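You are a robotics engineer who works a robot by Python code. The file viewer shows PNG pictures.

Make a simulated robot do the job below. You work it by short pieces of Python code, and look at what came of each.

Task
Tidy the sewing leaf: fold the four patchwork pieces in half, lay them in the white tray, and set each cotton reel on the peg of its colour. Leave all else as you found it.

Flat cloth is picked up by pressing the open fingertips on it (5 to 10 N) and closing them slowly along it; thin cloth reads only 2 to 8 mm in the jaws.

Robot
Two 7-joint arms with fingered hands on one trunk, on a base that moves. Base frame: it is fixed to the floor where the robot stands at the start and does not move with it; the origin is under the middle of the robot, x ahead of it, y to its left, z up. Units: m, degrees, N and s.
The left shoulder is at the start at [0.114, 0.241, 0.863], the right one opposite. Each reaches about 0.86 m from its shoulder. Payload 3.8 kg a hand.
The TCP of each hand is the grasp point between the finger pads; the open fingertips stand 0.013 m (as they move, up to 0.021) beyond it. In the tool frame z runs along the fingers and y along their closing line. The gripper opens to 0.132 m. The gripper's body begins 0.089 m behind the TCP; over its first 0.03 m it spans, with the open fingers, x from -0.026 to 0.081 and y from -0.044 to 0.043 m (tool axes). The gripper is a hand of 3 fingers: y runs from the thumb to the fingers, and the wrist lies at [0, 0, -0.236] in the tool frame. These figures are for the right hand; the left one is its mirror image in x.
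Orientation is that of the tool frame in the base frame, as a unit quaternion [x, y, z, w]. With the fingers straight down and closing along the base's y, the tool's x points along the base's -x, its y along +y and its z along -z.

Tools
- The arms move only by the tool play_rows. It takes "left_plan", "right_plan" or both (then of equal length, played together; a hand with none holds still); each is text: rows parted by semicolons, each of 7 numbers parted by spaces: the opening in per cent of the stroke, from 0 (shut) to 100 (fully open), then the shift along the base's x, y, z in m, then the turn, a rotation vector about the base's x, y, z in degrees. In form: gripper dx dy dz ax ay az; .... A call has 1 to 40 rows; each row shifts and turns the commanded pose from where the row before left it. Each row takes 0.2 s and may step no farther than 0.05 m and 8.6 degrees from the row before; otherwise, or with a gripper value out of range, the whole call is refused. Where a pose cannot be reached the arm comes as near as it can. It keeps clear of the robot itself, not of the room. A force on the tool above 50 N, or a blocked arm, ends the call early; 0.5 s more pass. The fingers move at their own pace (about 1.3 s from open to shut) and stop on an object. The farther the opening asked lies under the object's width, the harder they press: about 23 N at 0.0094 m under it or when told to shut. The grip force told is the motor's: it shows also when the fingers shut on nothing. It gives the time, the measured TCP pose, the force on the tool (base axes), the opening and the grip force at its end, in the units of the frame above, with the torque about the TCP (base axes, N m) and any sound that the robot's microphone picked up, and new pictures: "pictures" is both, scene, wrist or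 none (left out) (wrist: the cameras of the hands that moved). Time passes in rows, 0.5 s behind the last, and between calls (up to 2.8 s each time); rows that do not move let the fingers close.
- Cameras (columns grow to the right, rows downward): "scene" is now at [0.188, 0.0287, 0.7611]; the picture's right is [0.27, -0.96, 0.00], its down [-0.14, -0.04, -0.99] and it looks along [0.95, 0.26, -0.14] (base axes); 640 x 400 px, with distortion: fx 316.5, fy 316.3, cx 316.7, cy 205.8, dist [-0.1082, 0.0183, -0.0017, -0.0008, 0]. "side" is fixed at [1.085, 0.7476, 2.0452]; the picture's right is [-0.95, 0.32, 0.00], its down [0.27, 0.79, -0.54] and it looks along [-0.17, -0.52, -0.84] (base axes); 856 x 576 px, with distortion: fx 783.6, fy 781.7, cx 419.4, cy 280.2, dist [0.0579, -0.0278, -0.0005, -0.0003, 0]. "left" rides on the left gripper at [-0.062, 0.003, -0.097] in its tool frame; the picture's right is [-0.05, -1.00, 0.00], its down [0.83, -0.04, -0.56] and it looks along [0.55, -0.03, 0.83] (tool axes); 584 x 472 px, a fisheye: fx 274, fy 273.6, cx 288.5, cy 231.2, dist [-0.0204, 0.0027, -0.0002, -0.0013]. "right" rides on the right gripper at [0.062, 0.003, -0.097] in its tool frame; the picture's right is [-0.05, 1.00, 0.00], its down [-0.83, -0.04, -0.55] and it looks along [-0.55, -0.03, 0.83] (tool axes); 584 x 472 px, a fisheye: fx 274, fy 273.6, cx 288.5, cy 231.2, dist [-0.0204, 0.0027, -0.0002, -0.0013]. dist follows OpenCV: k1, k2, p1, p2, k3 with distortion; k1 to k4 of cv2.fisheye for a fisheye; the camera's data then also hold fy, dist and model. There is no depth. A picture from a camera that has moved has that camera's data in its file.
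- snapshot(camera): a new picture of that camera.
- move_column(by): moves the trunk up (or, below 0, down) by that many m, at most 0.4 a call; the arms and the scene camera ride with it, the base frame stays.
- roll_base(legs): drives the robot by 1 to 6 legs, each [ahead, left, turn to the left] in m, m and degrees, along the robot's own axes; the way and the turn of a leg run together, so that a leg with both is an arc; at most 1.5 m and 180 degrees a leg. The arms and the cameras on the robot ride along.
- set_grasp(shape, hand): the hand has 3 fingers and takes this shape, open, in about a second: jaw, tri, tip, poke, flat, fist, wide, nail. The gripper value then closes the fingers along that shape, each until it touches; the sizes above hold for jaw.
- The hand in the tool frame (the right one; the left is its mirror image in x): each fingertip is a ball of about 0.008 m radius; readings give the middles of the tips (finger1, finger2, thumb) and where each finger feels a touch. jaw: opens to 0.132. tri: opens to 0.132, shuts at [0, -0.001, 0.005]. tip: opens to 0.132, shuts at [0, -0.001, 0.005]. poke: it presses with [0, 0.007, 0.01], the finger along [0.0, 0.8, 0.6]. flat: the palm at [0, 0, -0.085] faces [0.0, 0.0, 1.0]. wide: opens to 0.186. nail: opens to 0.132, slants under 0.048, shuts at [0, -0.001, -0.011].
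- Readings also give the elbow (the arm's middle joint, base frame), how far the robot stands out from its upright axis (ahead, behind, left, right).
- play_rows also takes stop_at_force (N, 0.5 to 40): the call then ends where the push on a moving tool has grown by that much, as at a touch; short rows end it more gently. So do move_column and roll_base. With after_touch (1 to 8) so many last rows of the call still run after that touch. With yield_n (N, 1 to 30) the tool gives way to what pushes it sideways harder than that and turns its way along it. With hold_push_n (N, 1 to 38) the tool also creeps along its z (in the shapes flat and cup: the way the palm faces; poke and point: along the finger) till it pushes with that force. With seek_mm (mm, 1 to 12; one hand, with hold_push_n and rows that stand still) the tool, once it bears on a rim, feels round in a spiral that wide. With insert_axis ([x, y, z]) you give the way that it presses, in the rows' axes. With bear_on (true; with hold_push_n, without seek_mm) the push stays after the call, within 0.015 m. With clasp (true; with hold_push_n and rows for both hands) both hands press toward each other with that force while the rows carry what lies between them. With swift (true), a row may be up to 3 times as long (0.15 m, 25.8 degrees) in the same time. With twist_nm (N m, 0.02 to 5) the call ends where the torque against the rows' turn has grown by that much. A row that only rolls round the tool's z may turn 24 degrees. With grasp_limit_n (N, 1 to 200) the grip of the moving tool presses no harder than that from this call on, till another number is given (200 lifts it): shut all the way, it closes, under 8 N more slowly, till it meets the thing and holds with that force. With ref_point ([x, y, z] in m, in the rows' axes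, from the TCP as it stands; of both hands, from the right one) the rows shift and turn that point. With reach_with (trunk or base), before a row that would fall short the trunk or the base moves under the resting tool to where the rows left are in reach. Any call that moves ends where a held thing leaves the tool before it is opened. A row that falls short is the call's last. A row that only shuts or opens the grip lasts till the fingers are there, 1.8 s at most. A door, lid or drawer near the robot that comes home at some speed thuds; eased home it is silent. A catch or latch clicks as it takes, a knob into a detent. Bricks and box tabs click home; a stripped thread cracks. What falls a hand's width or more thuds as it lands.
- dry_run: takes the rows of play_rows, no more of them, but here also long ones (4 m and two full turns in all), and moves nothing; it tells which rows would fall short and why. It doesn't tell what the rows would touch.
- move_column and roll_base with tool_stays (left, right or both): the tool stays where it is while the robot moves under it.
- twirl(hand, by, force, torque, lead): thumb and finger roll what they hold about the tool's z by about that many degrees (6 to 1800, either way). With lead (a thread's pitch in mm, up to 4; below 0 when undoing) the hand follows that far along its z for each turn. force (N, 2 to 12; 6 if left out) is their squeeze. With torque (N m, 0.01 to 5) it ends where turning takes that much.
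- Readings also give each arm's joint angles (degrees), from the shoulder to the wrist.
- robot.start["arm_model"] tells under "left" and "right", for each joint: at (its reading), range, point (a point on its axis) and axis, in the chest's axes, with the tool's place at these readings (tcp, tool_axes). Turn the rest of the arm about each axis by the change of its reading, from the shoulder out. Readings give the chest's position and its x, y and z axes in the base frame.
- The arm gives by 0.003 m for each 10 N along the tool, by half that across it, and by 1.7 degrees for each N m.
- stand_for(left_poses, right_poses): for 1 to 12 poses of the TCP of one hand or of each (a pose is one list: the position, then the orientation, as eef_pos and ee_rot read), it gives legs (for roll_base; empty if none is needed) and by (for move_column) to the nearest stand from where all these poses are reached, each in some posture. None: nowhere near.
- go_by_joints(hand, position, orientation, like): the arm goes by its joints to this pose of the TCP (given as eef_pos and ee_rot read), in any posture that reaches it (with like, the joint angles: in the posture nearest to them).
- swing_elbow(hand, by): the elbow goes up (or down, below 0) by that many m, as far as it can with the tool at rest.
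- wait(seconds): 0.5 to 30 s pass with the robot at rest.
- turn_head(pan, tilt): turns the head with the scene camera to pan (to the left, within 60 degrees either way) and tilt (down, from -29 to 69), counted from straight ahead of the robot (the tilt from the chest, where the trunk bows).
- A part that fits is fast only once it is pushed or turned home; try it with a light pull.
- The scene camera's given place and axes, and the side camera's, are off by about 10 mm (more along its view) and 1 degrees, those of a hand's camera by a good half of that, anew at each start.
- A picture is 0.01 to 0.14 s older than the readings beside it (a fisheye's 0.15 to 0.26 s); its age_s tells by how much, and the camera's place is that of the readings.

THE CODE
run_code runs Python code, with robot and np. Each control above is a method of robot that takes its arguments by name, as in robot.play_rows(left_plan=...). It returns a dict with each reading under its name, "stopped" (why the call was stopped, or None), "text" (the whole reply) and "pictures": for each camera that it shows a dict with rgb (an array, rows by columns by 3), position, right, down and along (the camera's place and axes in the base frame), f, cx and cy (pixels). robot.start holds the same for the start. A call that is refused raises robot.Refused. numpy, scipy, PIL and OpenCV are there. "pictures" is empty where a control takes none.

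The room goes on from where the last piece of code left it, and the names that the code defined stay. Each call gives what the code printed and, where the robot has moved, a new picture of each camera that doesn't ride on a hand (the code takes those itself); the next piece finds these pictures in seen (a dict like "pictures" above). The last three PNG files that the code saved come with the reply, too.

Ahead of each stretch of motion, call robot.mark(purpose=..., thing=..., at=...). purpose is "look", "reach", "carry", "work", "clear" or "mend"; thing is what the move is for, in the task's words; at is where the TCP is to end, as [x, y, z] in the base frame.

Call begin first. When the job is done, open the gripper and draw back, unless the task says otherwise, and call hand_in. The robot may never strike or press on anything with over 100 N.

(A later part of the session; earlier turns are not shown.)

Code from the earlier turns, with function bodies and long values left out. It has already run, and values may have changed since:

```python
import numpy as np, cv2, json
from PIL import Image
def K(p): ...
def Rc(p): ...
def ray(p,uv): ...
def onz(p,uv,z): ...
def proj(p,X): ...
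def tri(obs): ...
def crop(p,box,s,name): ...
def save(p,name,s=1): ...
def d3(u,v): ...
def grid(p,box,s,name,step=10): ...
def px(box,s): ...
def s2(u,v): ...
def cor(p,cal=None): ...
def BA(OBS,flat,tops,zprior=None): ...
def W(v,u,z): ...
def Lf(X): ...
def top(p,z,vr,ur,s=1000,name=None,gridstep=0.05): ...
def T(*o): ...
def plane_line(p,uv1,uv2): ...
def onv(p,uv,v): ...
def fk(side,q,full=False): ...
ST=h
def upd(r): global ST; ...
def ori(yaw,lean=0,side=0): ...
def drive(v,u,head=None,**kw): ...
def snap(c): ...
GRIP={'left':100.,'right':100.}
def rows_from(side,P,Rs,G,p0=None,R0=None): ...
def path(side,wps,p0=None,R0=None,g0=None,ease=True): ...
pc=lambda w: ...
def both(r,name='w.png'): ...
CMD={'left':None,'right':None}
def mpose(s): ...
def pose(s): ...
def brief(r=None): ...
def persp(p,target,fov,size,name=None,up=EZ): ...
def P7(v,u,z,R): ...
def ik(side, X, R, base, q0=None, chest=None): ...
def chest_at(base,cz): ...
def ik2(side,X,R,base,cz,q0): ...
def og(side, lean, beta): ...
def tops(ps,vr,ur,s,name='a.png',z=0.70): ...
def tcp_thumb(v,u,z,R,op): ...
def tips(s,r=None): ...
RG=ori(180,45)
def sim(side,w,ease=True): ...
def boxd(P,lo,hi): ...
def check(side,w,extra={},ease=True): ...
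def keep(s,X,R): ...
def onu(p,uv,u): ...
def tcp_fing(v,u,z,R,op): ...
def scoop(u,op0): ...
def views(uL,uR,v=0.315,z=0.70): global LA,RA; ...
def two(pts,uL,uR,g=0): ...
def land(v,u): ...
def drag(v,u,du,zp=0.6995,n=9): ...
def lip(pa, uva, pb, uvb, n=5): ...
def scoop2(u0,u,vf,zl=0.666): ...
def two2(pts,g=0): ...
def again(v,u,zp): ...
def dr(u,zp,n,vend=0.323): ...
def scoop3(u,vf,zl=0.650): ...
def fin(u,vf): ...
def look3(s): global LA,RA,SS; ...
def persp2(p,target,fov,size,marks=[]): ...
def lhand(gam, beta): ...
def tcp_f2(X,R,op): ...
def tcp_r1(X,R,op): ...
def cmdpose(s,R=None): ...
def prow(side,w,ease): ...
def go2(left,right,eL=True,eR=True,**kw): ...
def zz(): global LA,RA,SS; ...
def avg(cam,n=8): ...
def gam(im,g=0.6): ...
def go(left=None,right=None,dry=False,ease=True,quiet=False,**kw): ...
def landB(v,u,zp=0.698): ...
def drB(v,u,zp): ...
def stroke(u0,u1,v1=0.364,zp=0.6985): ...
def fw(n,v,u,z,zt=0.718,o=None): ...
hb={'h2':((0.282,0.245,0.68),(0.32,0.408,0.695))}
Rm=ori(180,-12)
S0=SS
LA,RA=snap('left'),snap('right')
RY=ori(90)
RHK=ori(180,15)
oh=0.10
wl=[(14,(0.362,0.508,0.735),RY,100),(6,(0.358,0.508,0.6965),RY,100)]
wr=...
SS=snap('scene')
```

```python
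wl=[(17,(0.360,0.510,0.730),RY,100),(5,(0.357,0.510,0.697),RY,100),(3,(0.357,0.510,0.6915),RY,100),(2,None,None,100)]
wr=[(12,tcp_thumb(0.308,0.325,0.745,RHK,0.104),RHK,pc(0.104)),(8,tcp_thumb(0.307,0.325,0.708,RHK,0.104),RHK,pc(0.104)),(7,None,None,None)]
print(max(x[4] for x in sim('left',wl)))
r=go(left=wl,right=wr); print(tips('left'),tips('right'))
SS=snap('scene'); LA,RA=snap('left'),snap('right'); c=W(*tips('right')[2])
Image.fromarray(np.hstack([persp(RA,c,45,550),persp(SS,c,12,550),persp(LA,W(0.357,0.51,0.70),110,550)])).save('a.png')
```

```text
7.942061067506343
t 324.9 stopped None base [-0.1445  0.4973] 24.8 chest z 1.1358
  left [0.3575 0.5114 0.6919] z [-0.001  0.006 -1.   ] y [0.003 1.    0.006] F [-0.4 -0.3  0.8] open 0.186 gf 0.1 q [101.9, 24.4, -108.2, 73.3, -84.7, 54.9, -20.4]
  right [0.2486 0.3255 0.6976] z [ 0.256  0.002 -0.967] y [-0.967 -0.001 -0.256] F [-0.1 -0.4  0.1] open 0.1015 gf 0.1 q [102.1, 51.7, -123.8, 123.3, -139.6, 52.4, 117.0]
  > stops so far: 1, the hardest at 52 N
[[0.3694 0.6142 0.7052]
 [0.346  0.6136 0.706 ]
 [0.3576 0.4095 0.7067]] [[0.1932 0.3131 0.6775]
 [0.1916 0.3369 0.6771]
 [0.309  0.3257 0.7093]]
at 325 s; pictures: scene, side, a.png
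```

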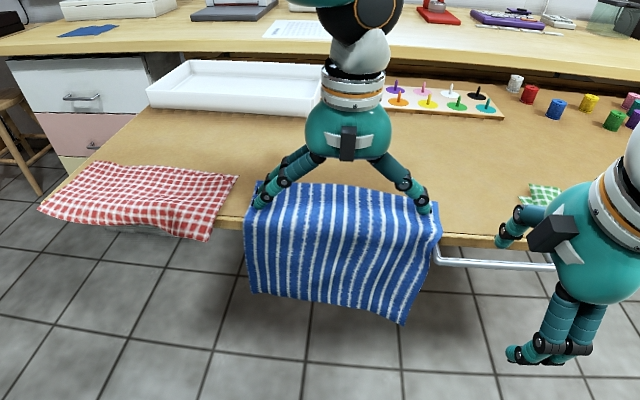

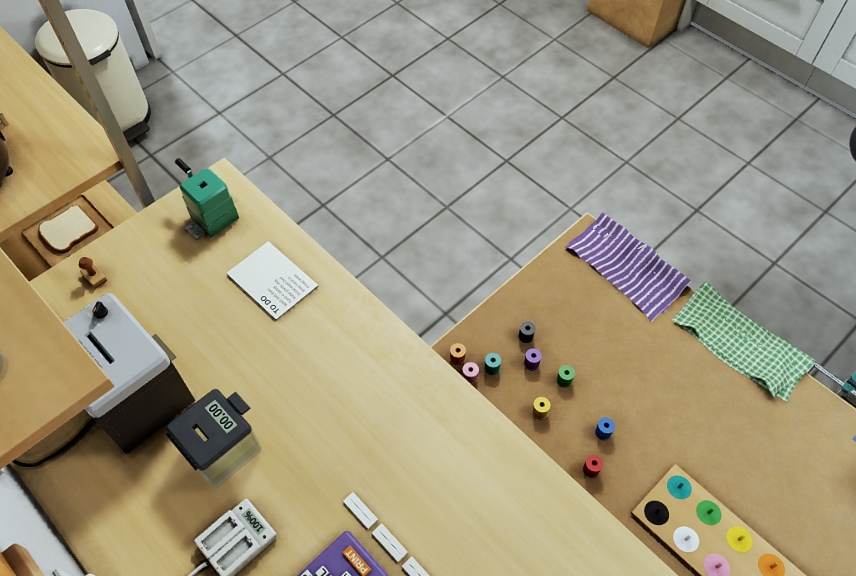

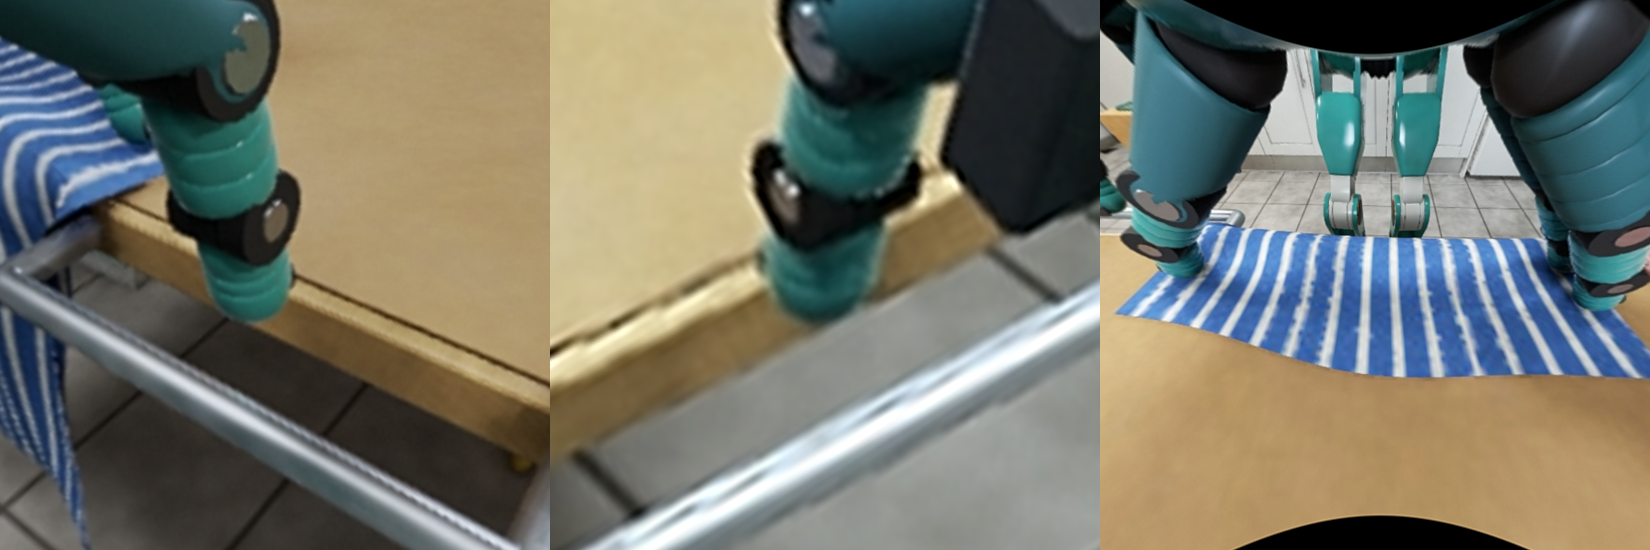

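```python
wr=[(5,tcp_thumb(0.3055,0.325,0.686,RHK,0.104),RHK,None),(4,tcp_thumb(0.296,0.325,0.685,RHK,0.104),RHK,None)]
r=go(right=wr,ease=False,stop_at_force=3); print(tips('right')[2])
SS=snap('scene'); RA=snap('right'); c=W(*tips('right')[2])
Image.fromarray(np.hstack([persp(RA,c,45,550),persp(SS,c,12,550)])).save('a.png')
```

```text
t 327.3 stopped stopped in row 9 (right hand): the force on the tool changed by as much as was asked; the commanded pose now lies on the row's line, as far along as the tool got base [-0.1445  0.4973] 24.8 chest z 1.1363
  left [0.3575 0.5116 0.6919] z [-0.001  0.006 -1.   ] y [0.002 1.    0.006] F [-0.3  0.   1.1] open 0.1855 gf 0.1 q [101.7, 24.2, -108.3, 73.1, -84.7, 55.0, -20.4]
  right [0.2448 0.3259 0.6741] z [ 0.256 -0.002 -0.967] y [-0.967 -0.004 -0.256] F [3.6 0.4 1.2] open 0.1039 gf 0.0 q [98.6, 49.7, -123.9, 120.7, -142.9, 52.3, 118.5]
  > right_touch: [-, -, [-0.0003, -0.0569, 0.0019]]
  > stops so far: 1, the hardest at 52 N
  > stopped in row 9 (right hand): the force on the tool changed by as much as was asked; the commanded pose now lies on the row's line, as far along as the tool got
[0.3065 0.3265 0.6862]
at 327 s; pictures: scene, side, a.png
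```

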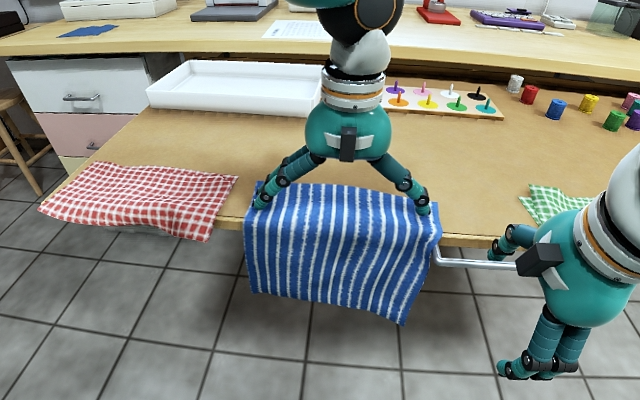

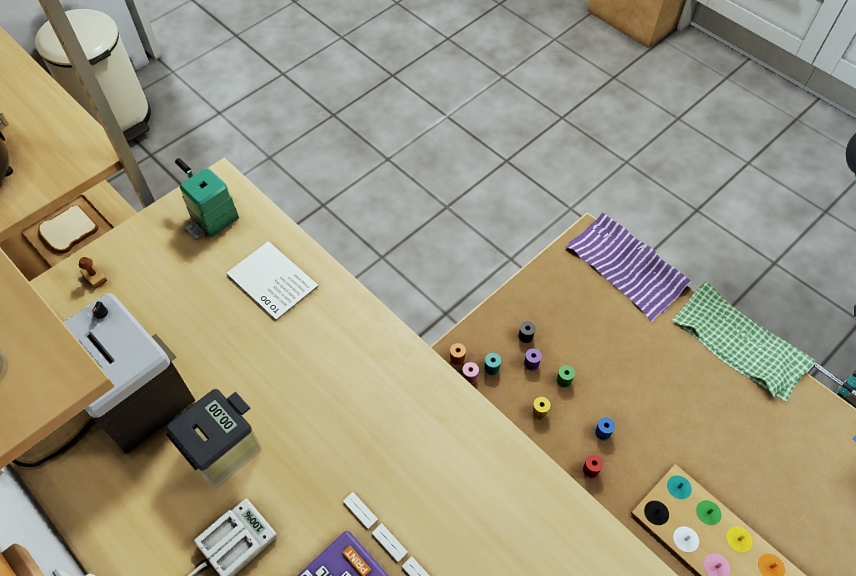

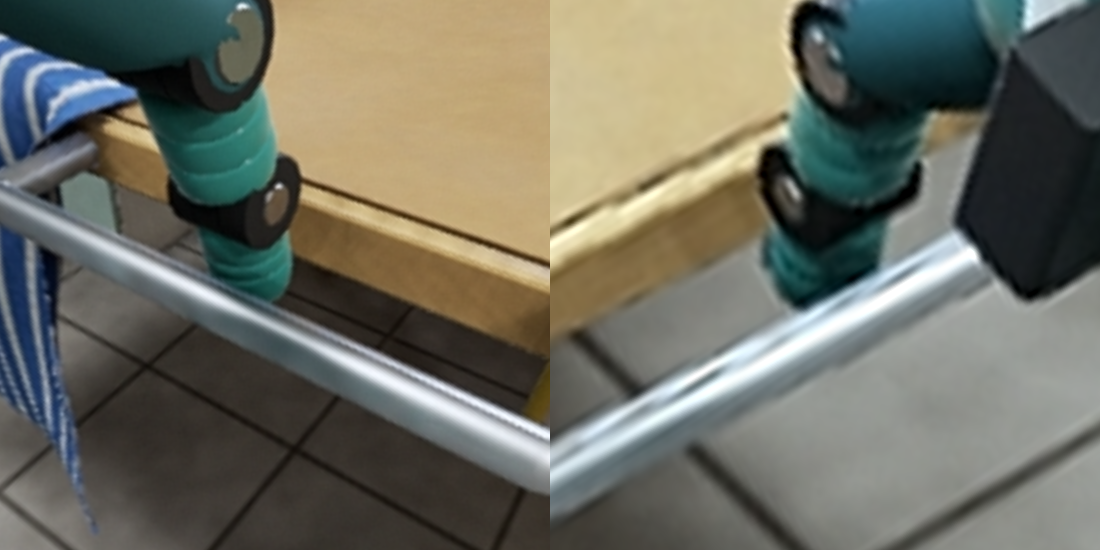

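```python
robot.mark(purpose='mend',thing='blue patchwork piece',at=list(W(0.49,0.51,0.69)))
z0=0.6915
r=go(left=[(4,None,None,None),(18,(0.422,0.510,z0),ori(93),None)],ease=False,hold_push_n=12); print(tips('left'),tips('right')[2])
SS=snap('scene'); LA=snap('left'); tops([SS,LA],(0.24,0.56),(0.28,0.70),1800,'a.png',z=0.698)
```

```text
t 332.3 stopped None base [-0.1445  0.4973] 24.8 chest z 1.1375
  left [0.4214 0.5096 0.6898] z [-0.006  0.013 -1.   ] y [-0.055  0.998  0.014] F [-5.1 -0.9  7.9] open 0.1859 gf 0.1 q [98.0, 16.7, -103.5, 48.5, -78.3, 61.0, -35.7]
  right [0.2451 0.3254 0.6758] z [ 0.26   0.    -0.966] y [-0.966 -0.004 -0.26 ] F [5.4 0.3 0.9] open 0.1027 gf 0.0 q [98.7, 49.7, -123.9, 120.6, -142.8, 52.3, 118.5]
  > left_touch: [-, -, [-0.0007, -0.1034, -0.0083]]
  > right_touch: [-, -, [0.0004, -0.0541, 0.0029]]
  > stops so far: 1, the hardest at 52 N
[[0.4279 0.6144 0.7053]
 [0.4042 0.6109 0.7047]
 [0.4266 0.4063 0.7037]] [0.3046 0.3259 0.6874]
at 332 s; pictures: scene, side, a.png
```

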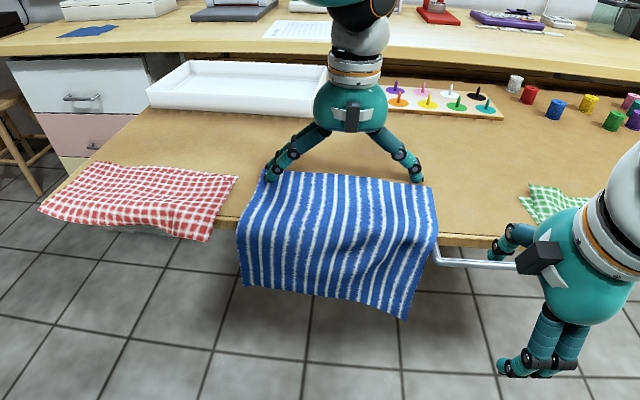

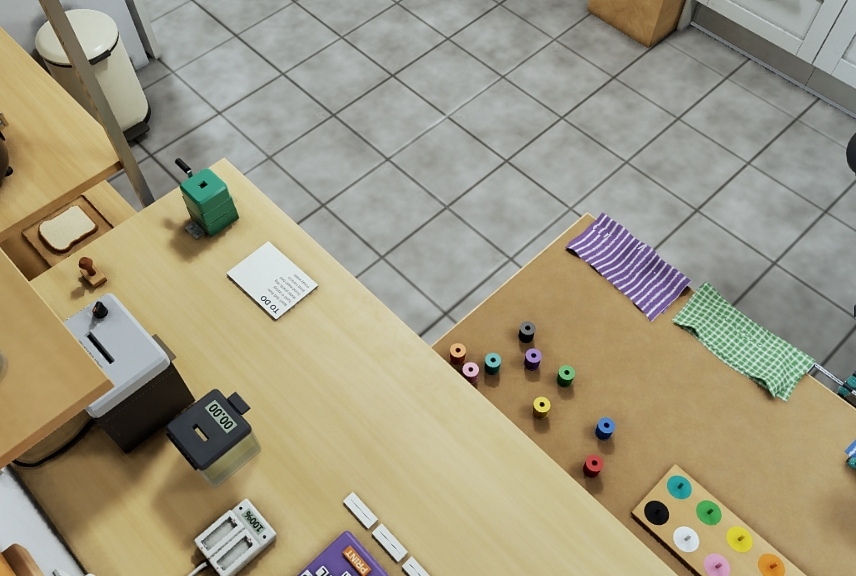

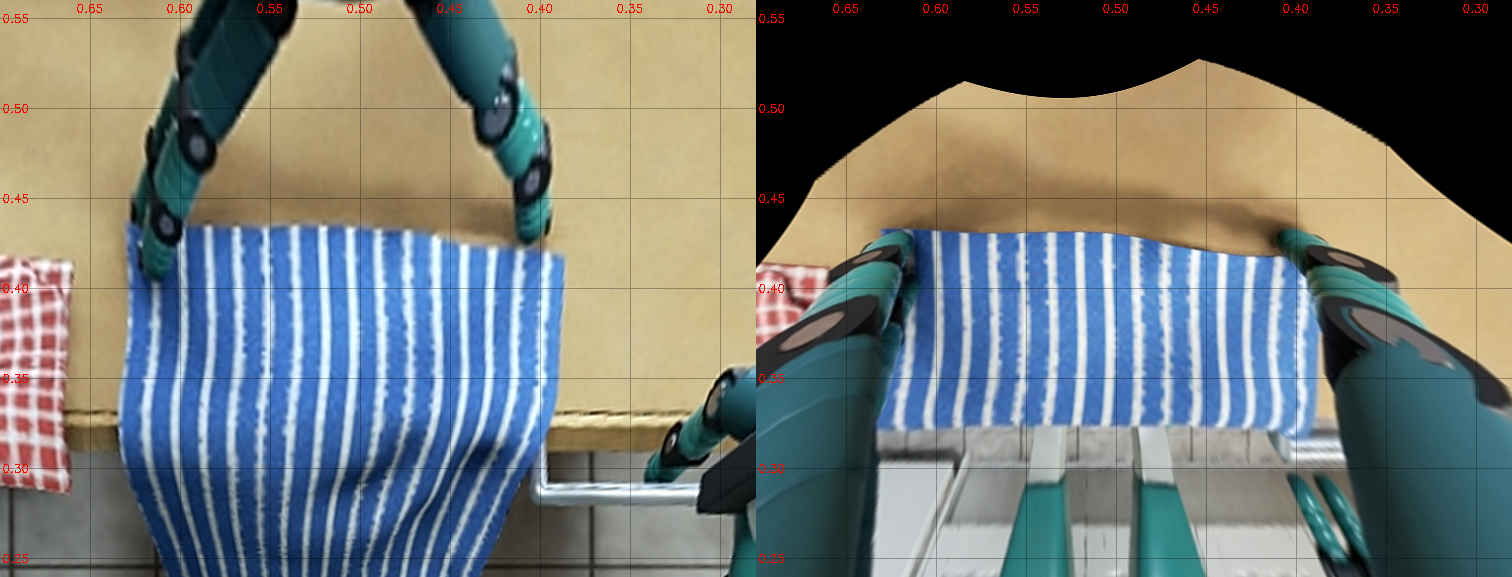

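```python
CMD['left']=cmdpose('left',ori(93))
r=go(left=[(2,(0.420,0.510,0.701),ori(93),None),(6,(0.348,0.512,0.701),ori(90),None),(3,(0.345,0.512,0.690),ori(90),None)],quiet=True); print(tips('left'),Lf(ST['left_contact_force']))
r=go(left=[(3,None,None,None),(24,(0.435,0.512,0.690),ori(92),None)],ease=False,hold_push_n=16); print(tips('left'),tips('right')[2])
SS=snap('scene'); LA=snap('left'); tops([SS,LA],(0.24,0.56),(0.28,0.70),1800,'a.png',z=0.698)
```

```text
left cmd [0.4226 0.512  0.6864] spread [[0.1, -1.4, -0.5], [-0.7, 0.6, 0.1], [0.6, 0.8, 0.3]] meas [0.4214 0.5096 0.6898]
[[0.3567 0.6142 0.7062]
 [0.3328 0.6116 0.7041]
 [0.3458 0.4096 0.706 ]] [ 0.637  -0.2903  4.5   ]
t 341.4 stopped None base [-0.1445  0.4973] 24.8 chest z 1.1367
  left [0.4327 0.51   0.6896] z [-0.002  0.013 -1.   ] y [-0.037  0.999  0.013] F [-8.5 -0.2 15. ] open 0.1859 gf 0.1 q [97.0, 14.4, -101.6, 42.4, -78.3, 62.7, -40.6]
  right [0.2448 0.3253 0.6757] z [ 0.26   0.    -0.966] y [-0.966 -0.005 -0.26 ] F [ 6.4  1.  -0.6] open 0.1025 gf 0.0 q [98.7, 49.7, -124.0, 120.5, -142.6, 52.0, 118.2]
  > left_touch: [-, -, [-0.0002, -0.1021, -0.0081]]
  > right_touch: [-, -, [-0.0003, -0.0554, 0.0037]]
  > stops so far: 1, the hardest at 52 N
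[[0.441  0.6131 0.7043]
 [0.4169 0.6119 0.704 ]
 [0.4366 0.4079 0.7041]] [0.3059 0.3252 0.6877]
at 341 s; pictures: scene, side, a.png
```

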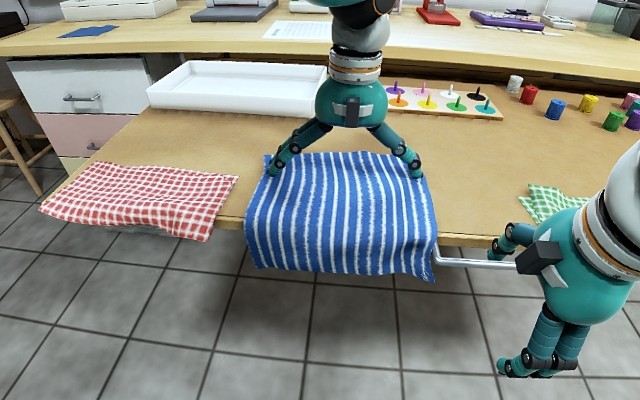

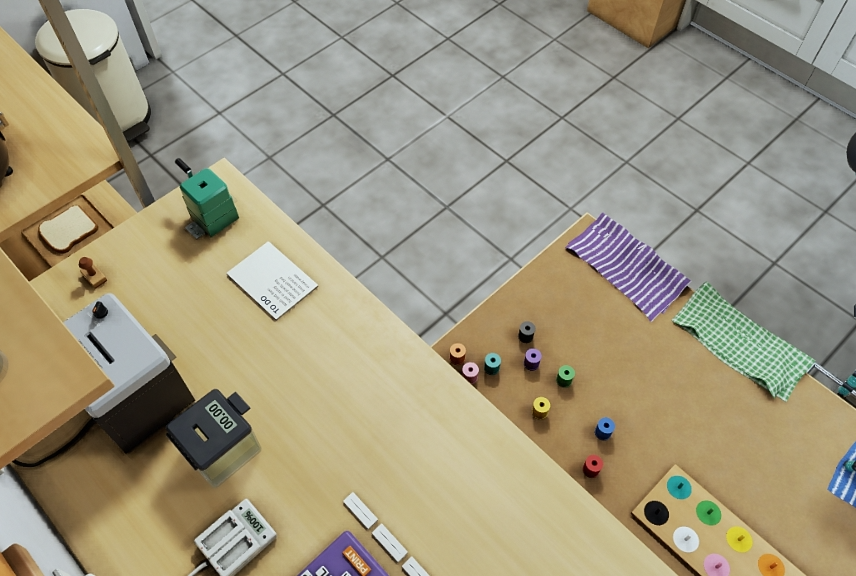

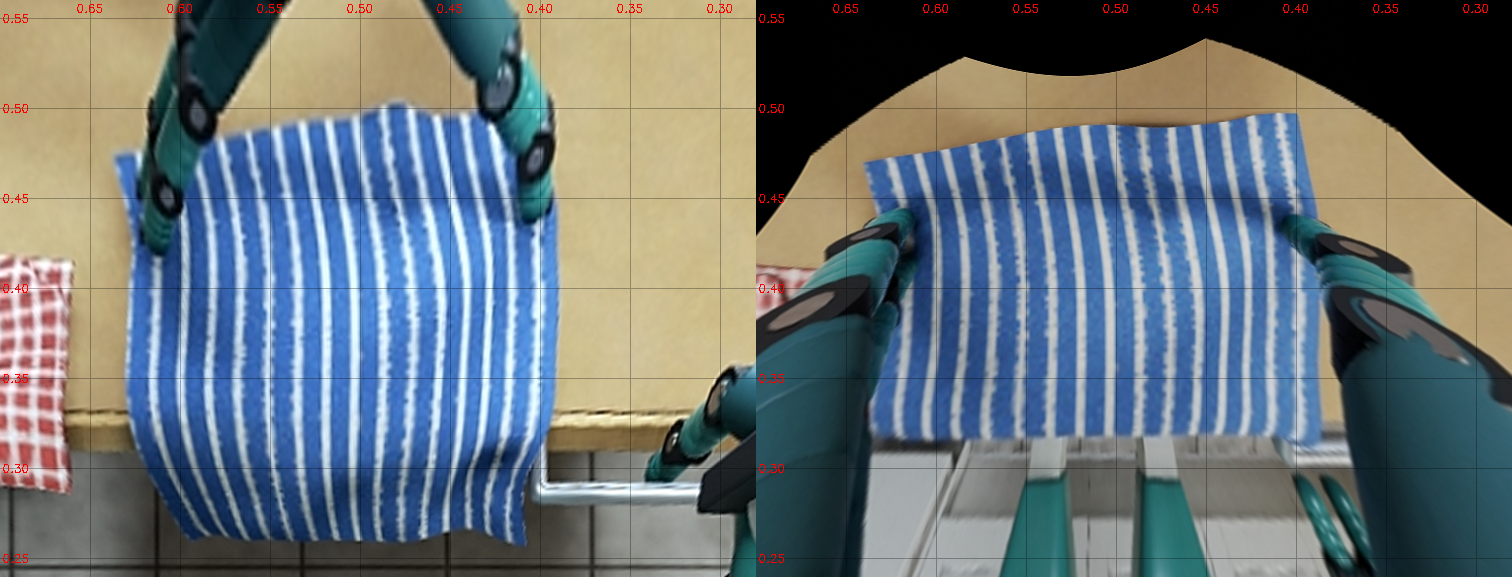

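```python
CMD['left']=cmdpose('left',ori(92)); X=Lf(CMD['left'][0])
r=go(left=[(3,(X[0]+0.004,X[1],X[2]),ori(91.5,8),None),(17,(X[0]+0.056,0.509,X[2]),ori(84,8),None)],ease=False,hold_push_n=17); print(tips('left'),tips('right')[2])
SS=snap('scene'); LA=snap('left'); tops([SS,LA],(0.24,0.58),(0.28,0.70),1800,'a.png',z=0.698)
RA=snap('right'); Image.fromarray(RA['rgb']).resize((876,708),Image.LANCZOS).save('w.png')
```

```text
left cmd [0.435  0.5118 0.6846] spread [[0.4, -0.6, 0.0], [-0.1, 0.5, 0.3], [-0.3, 0.1, -0.4]] meas [0.4327 0.51   0.6896]
t 346.4 stopped None base [-0.1445  0.4973] 24.8 chest z 1.1367
  left [0.4915 0.5067 0.6919] z [ 0.134  0.005 -0.991] y [0.102 0.995 0.019] F [-8.9  0.9 14.2] open 0.1849 gf 0.1 q [94.4, 2.2, -98.5, 14.1, -78.8, 60.9, -63.3]
  right [0.2449 0.3252 0.6763] z [ 0.263 -0.002 -0.965] y [-0.965 -0.004 -0.263] F [7.1 0.5 0.4] open 0.103 gf 0.1 q [98.7, 49.8, -123.9, 120.6, -142.7, 52.2, 118.4]
  > left_touch: [-, -, [0.0015, -0.1033, -0.0076]]
  > right_touch: [-, -, [0.0003, -0.055, 0.0035]]
  > stops so far: 1, the hardest at 52 N
[[0.512  0.6049 0.7076]
 [0.4884 0.6099 0.7052]
 [0.4792 0.4052 0.7057]] [0.3046 0.3258 0.6882]
at 347 s; pictures: scene, side, a.png, w.png
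```

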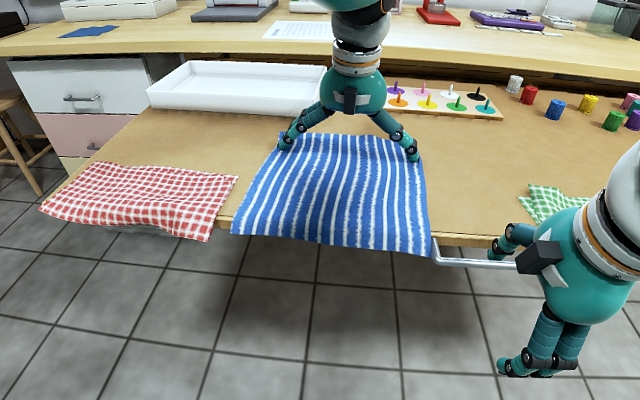

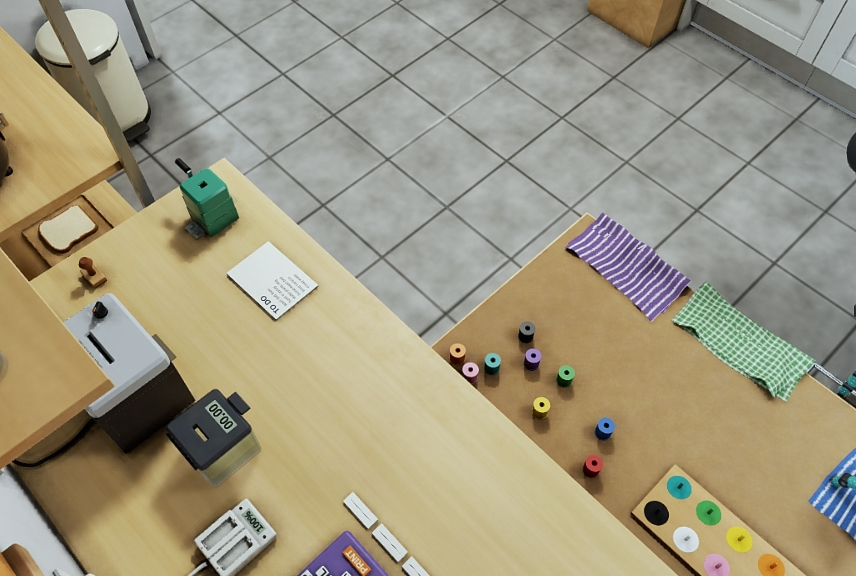

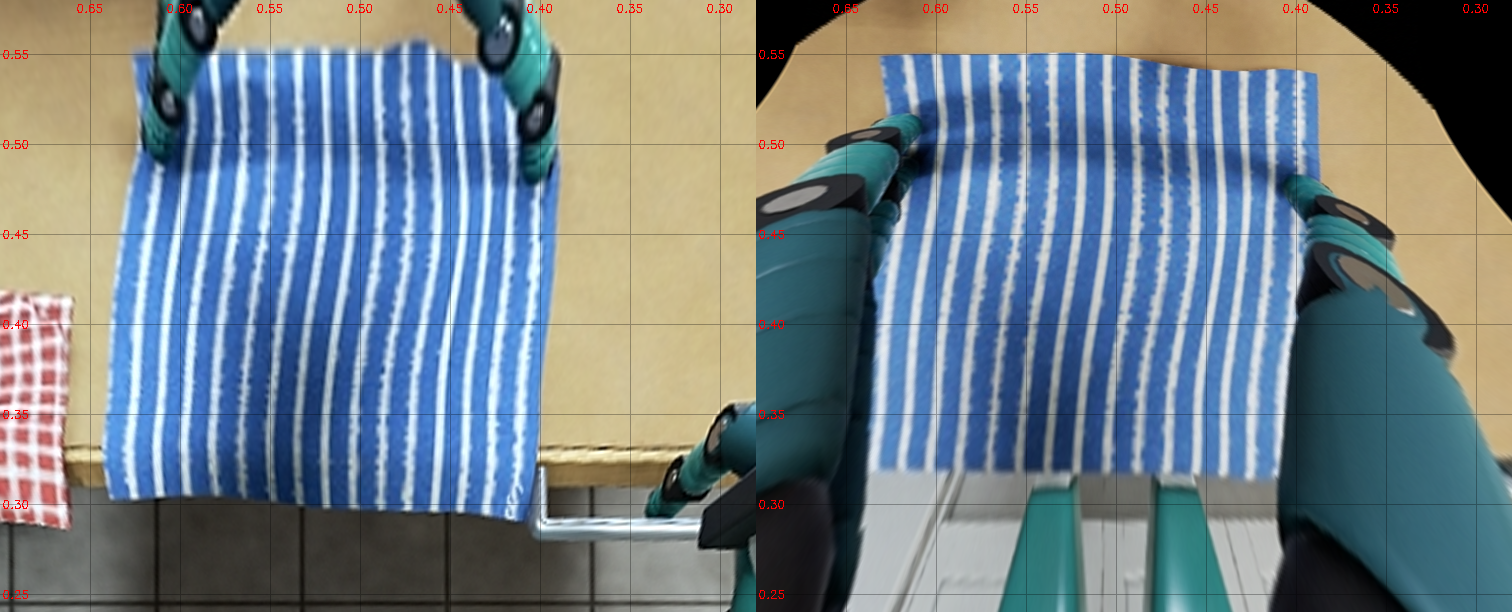

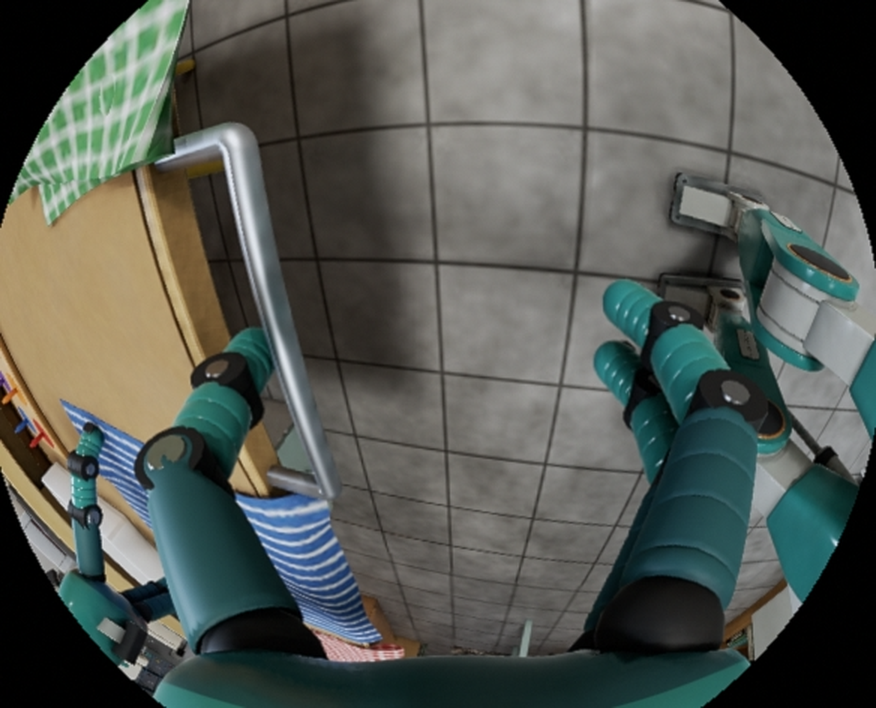

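```python
CMD['left']=cmdpose('left',ori(84,8)); CMD['right']=cmdpose('right',RHK); X=Lf(CMD['left'][0]); GRIP['right']=pc(0.104)
robot.mark(purpose='clear',thing='blue patchwork piece',at=list(W(0.44,0.53,0.76)))
r=go(left=[(3,(X[0]-0.004,X[1],0.706),None,None),(6,(0.44,0.535,0.76),ori(110,15),None)],
     right=[(2,tcp_thumb(0.307,0.325,0.688,RHK,0.104),RHK,None),(4,tcp_thumb(0.307,0.327,0.722,RHK,0.104),RHK,None),(3,tcp_thumb(0.315,0.35,0.735,ori(180,22),0.104),ori(180,22),None)],quiet=True)
upd(robot.set_grasp(shape='jaw',hand='left')); GRIP['left']=100
uL,uR=0.607,0.443; o3=0.085
wl=[(15,tcp_thumb(0.345,uL,0.790,RG,0.10),RG,pc(0.10)),(6,tcp_thumb(0.347,uL,0.716,RG,0.10),RG,pc(0.102)),(4,tcp_thumb(0.347,uL,0.6985,RG,0.10),RG,pc(0.102)),(6,tcp_thumb(0.332,uL,0.6985,RG,0.10),RG,None),(3,tcp_thumb(0.334,uL,0.719,RG,0.10),RG,pc(0.106))]
wr=[(15,tcp_thumb(0.332,uR,0.735,RG,0.10),RG,pc(0.10)),(10,tcp_thumb(0.334,uR,0.719,RG,0.10),RG,pc(0.10)),(9,None,None,None)]
check('left',wl); check('right',wr,hb); go(left=wl,right=wr,dry=True)
SS=snap('scene'); tops([SS],(0.24,0.58),(0.28,0.70),1800,'a.png',z=0.698)
```

```text
left cmd [0.4918 0.5085 0.6856] spread [[0.4, 0.5, 0.1], [-0.1, -0.4, 0.6], [-0.3, -0.1, -0.8]] meas [0.4915 0.5067 0.6919]
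right cmd [0.2417 0.3266 0.6751] spread [[-0.3, -0.2, 0.1], [-0.0, 0.8, -0.4], [0.3, -0.6, 0.3]] meas [0.2449 0.3252 0.6763]
left rows 34 max step 0.017 7.5 {('fing', 'leaf'): (0.0126, 7), ('thumb', 'leaf'): (-0.008, 24)}
right rows 34 max step 0.01 2.3 {('thumb', 'leaf'): (0.0116, 24)}
DRY every row is in reach
at 350 s; pictures: scene, side, a.png
```

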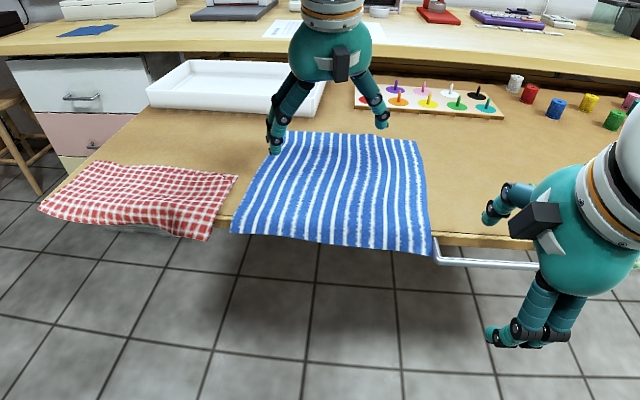

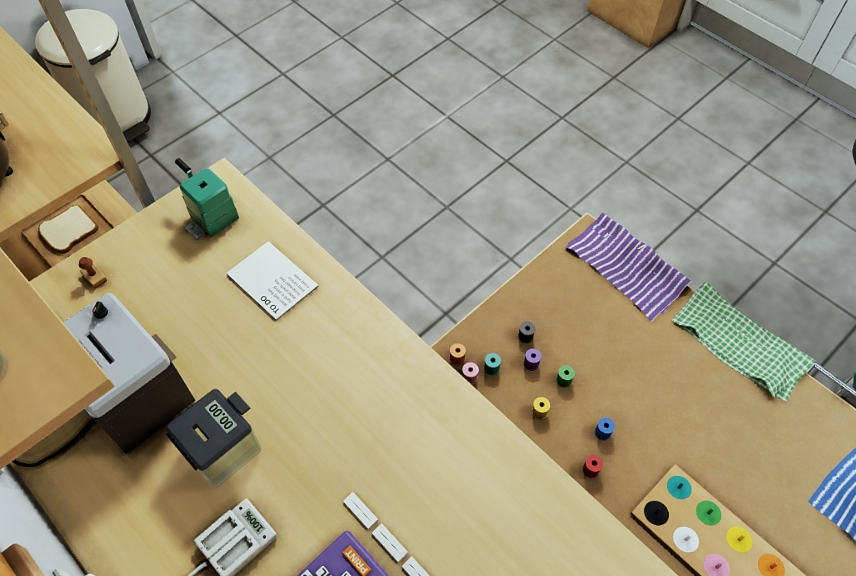

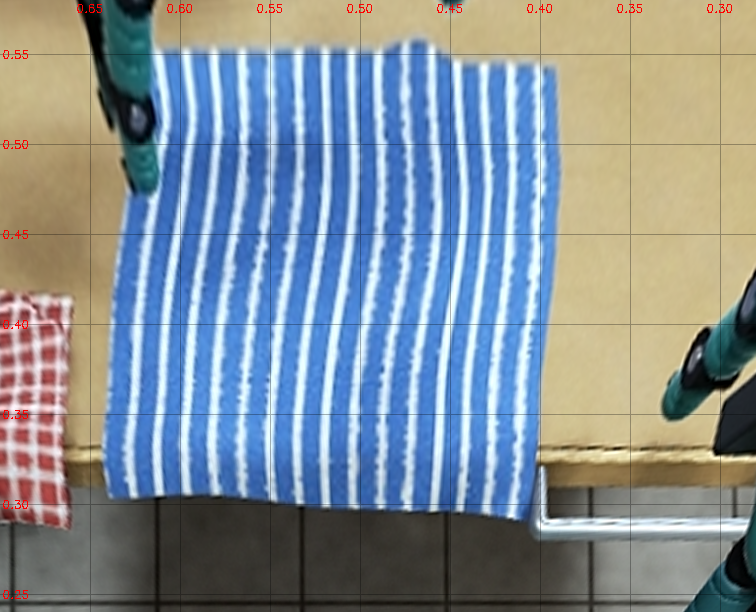

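```python
robot.mark(purpose='reach',thing='blue patchwork piece',at=list(W(0.30,uR,0.70)))
r=go(left=wl,right=wr); print(tips('left'),tips('right'))
LA,RA,SS=snap('left'),snap('right'),snap('scene')
Image.fromarray(np.hstack([LA['rgb'],RA['rgb']])).resize((1752,708),Image.LANCZOS).save('w.png'); views(uL,uR,0.305,0.69)
```

```text
t 357.6 stopped None base [-0.1445  0.4973] 24.8 chest z 1.1369
  left [0.2909 0.6079 0.6802] z [ 0.703 -0.002 -0.711] y [-0.711  0.001 -0.703] F [-0.1 -0.4 -1.2] open 0.1054 gf 0.1 q [104.9, 20.7, -140.4, 115.8, -163.9, 77.0, 159.1]
  right [0.2903 0.443  0.6801] z [ 0.705 -0.    -0.709] y [-0.709  0.002 -0.705] F [-0.2 -1.   0.9] open 0.1011 gf 0.1 q [92.7, 24.7, -121.2, 111.3, -163.9, 83.6, 139.1]
  > stops so far: 1, the hardest at 52 N
[[0.2514 0.6205 0.6344]
 [0.2509 0.5963 0.6336]
 [0.3385 0.6075 0.7198]] [[0.2524 0.4307 0.635 ]
 [0.2528 0.4554 0.6348]
 [0.3354 0.4435 0.7191]]
at 358 s; pictures: scene, side, w.png, a.png
```

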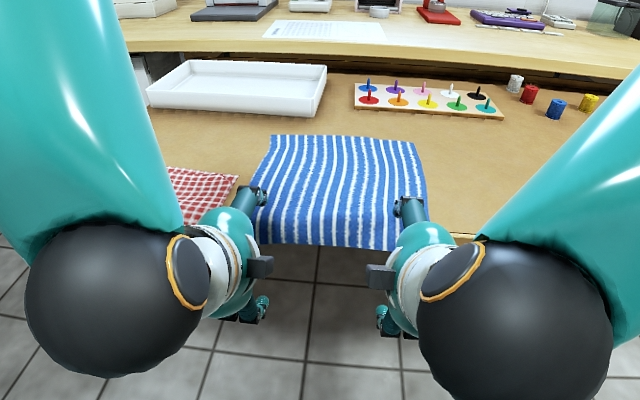

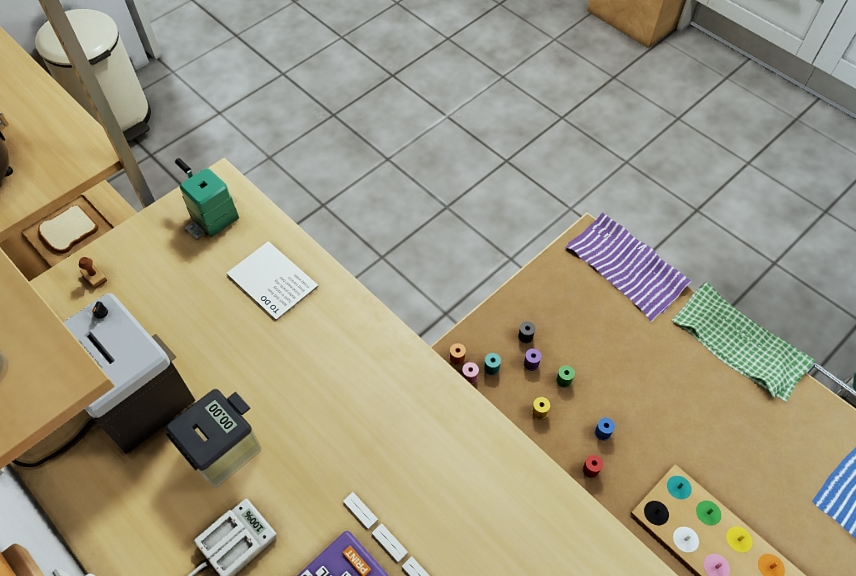

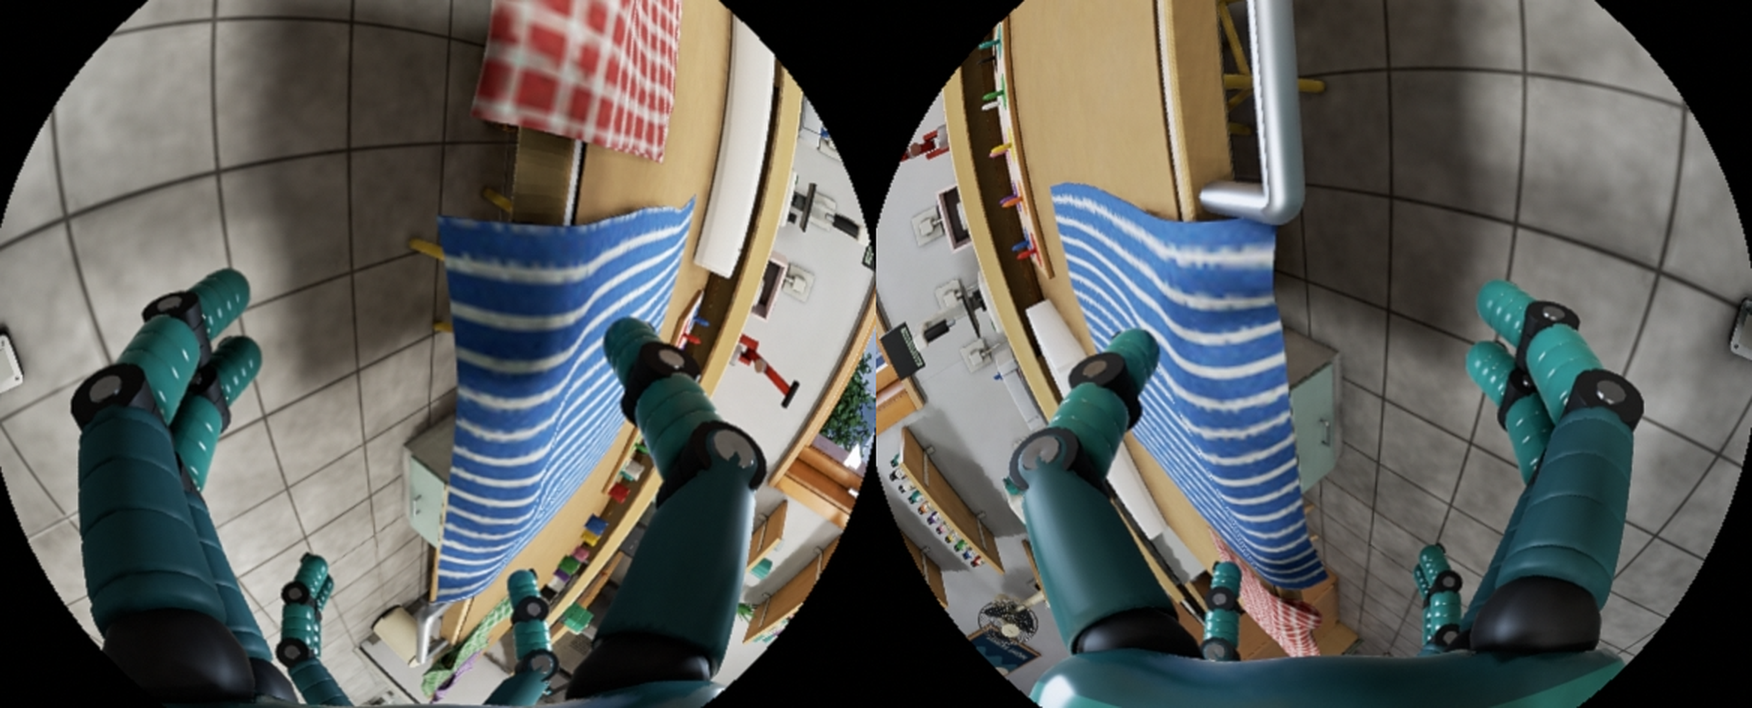

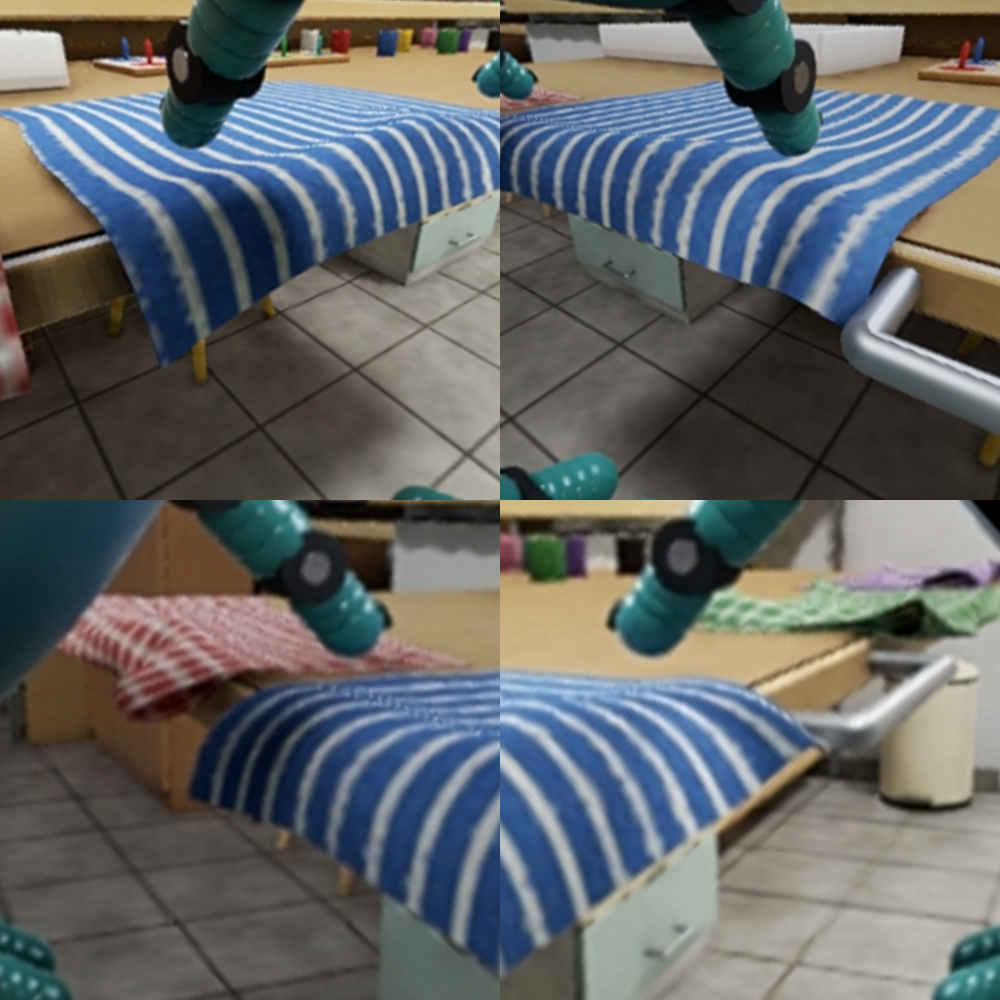

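```python
eL=np.array([(439,216),(447,270),(455,340),(456,410),(450,480),(441,550),(438,603)])/1.5
eR=(np.array([(1276,222),(1274,290),(1287,370),(1293,440),(1300,510),(1312,550),(1324,580)])-[876,0])/1.5
print(T((LA,eL[0]),(RA,eR[-1])),T((LA,eL[-1]),(RA,eR[0])))
lip(LA,eL[1:-1],RA,eR)
```

```text
(array([0.2979, 0.6388, 0.6726]), [array([2.4, 0.1]), array([ 1., -0.])]) (array([0.2978, 0.4081, 0.6852]), [array([-2.6, -0.3]), array([-6.4,  0.8])])
[298. 180.] [0.2977 0.6242 0.6756] 0.0
[303.3333 226.6667] [0.3029 0.5996 0.6762] 0.1
[304.     273.3333] [0.3408 0.5289 0.6492] 0.0
[300. 320.] [0.2972 0.5437 0.6851] 0.0
[294.     366.6667] [0.2932 0.4957 0.6884] 0.0
at 358 s; pictures: none, as the robot has not moved
```

```python
wl=[fw(6,0.311,uL,0.649,0.719),fw(3,0.310,uL,0.663),fw(3,0.305,uL,0.678),fw(3,0.303,uL,0.688,0.717)]
wr=[fw(6,0.309,uR,0.655,0.719),fw(3,0.308,uR,0.667),fw(3,0.305,uR,0.679),fw(3,0.303,uR,0.688,0.717)]
check('left',wl); check('right',wr,hb)
r=go(left=wl,right=wr); print(tips('left'),tips('right'))
views(uL,uR,0.303,0.70)
```

```text
left rows 15 max step 0.013 0.0 {('fing', 'leaf'): (0.0079, 11), ('thumb', 'leaf'): (0.0102, 14)}
right rows 15 max step 0.012 0.0 {('fing', 'leaf'): (0.0077, 11), ('fing', 'h2'): (0.014, 14), ('thumb', 'leaf'): (0.0102, 14)}
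t 361.1 stopped None base [-0.1445  0.4973] 24.8 chest z 1.137
  left [0.3129 0.6079 0.7046] z [ 0.701 -0.003 -0.713] y [-0.713 -0.    -0.701] F [ 0.1 -0.2  0.5] open 0.0251 gf 0.0 q [105.1, 27.9, -134.6, 116.9, -163.8, 75.0, 150.6]
  right [0.3146 0.444  0.7053] z [ 0.705 -0.    -0.709] y [-0.709  0.002 -0.705] F [0.2 0.4 0.7] open 0.0233 gf 0.0 q [96.4, 27.2, -119.9, 111.9, -161.0, 80.5, 137.0]
  > stops so far: 1, the hardest at 52 N
[[0.3026 0.6193 0.6871]
 [0.3019 0.595  0.6858]
 [0.3288 0.6081 0.7157]] [[0.3055 0.4323 0.6891]
 [0.304  0.4565 0.6882]
 [0.3308 0.4439 0.7151]]
at 361 s; pictures: scene, side, a.png
```

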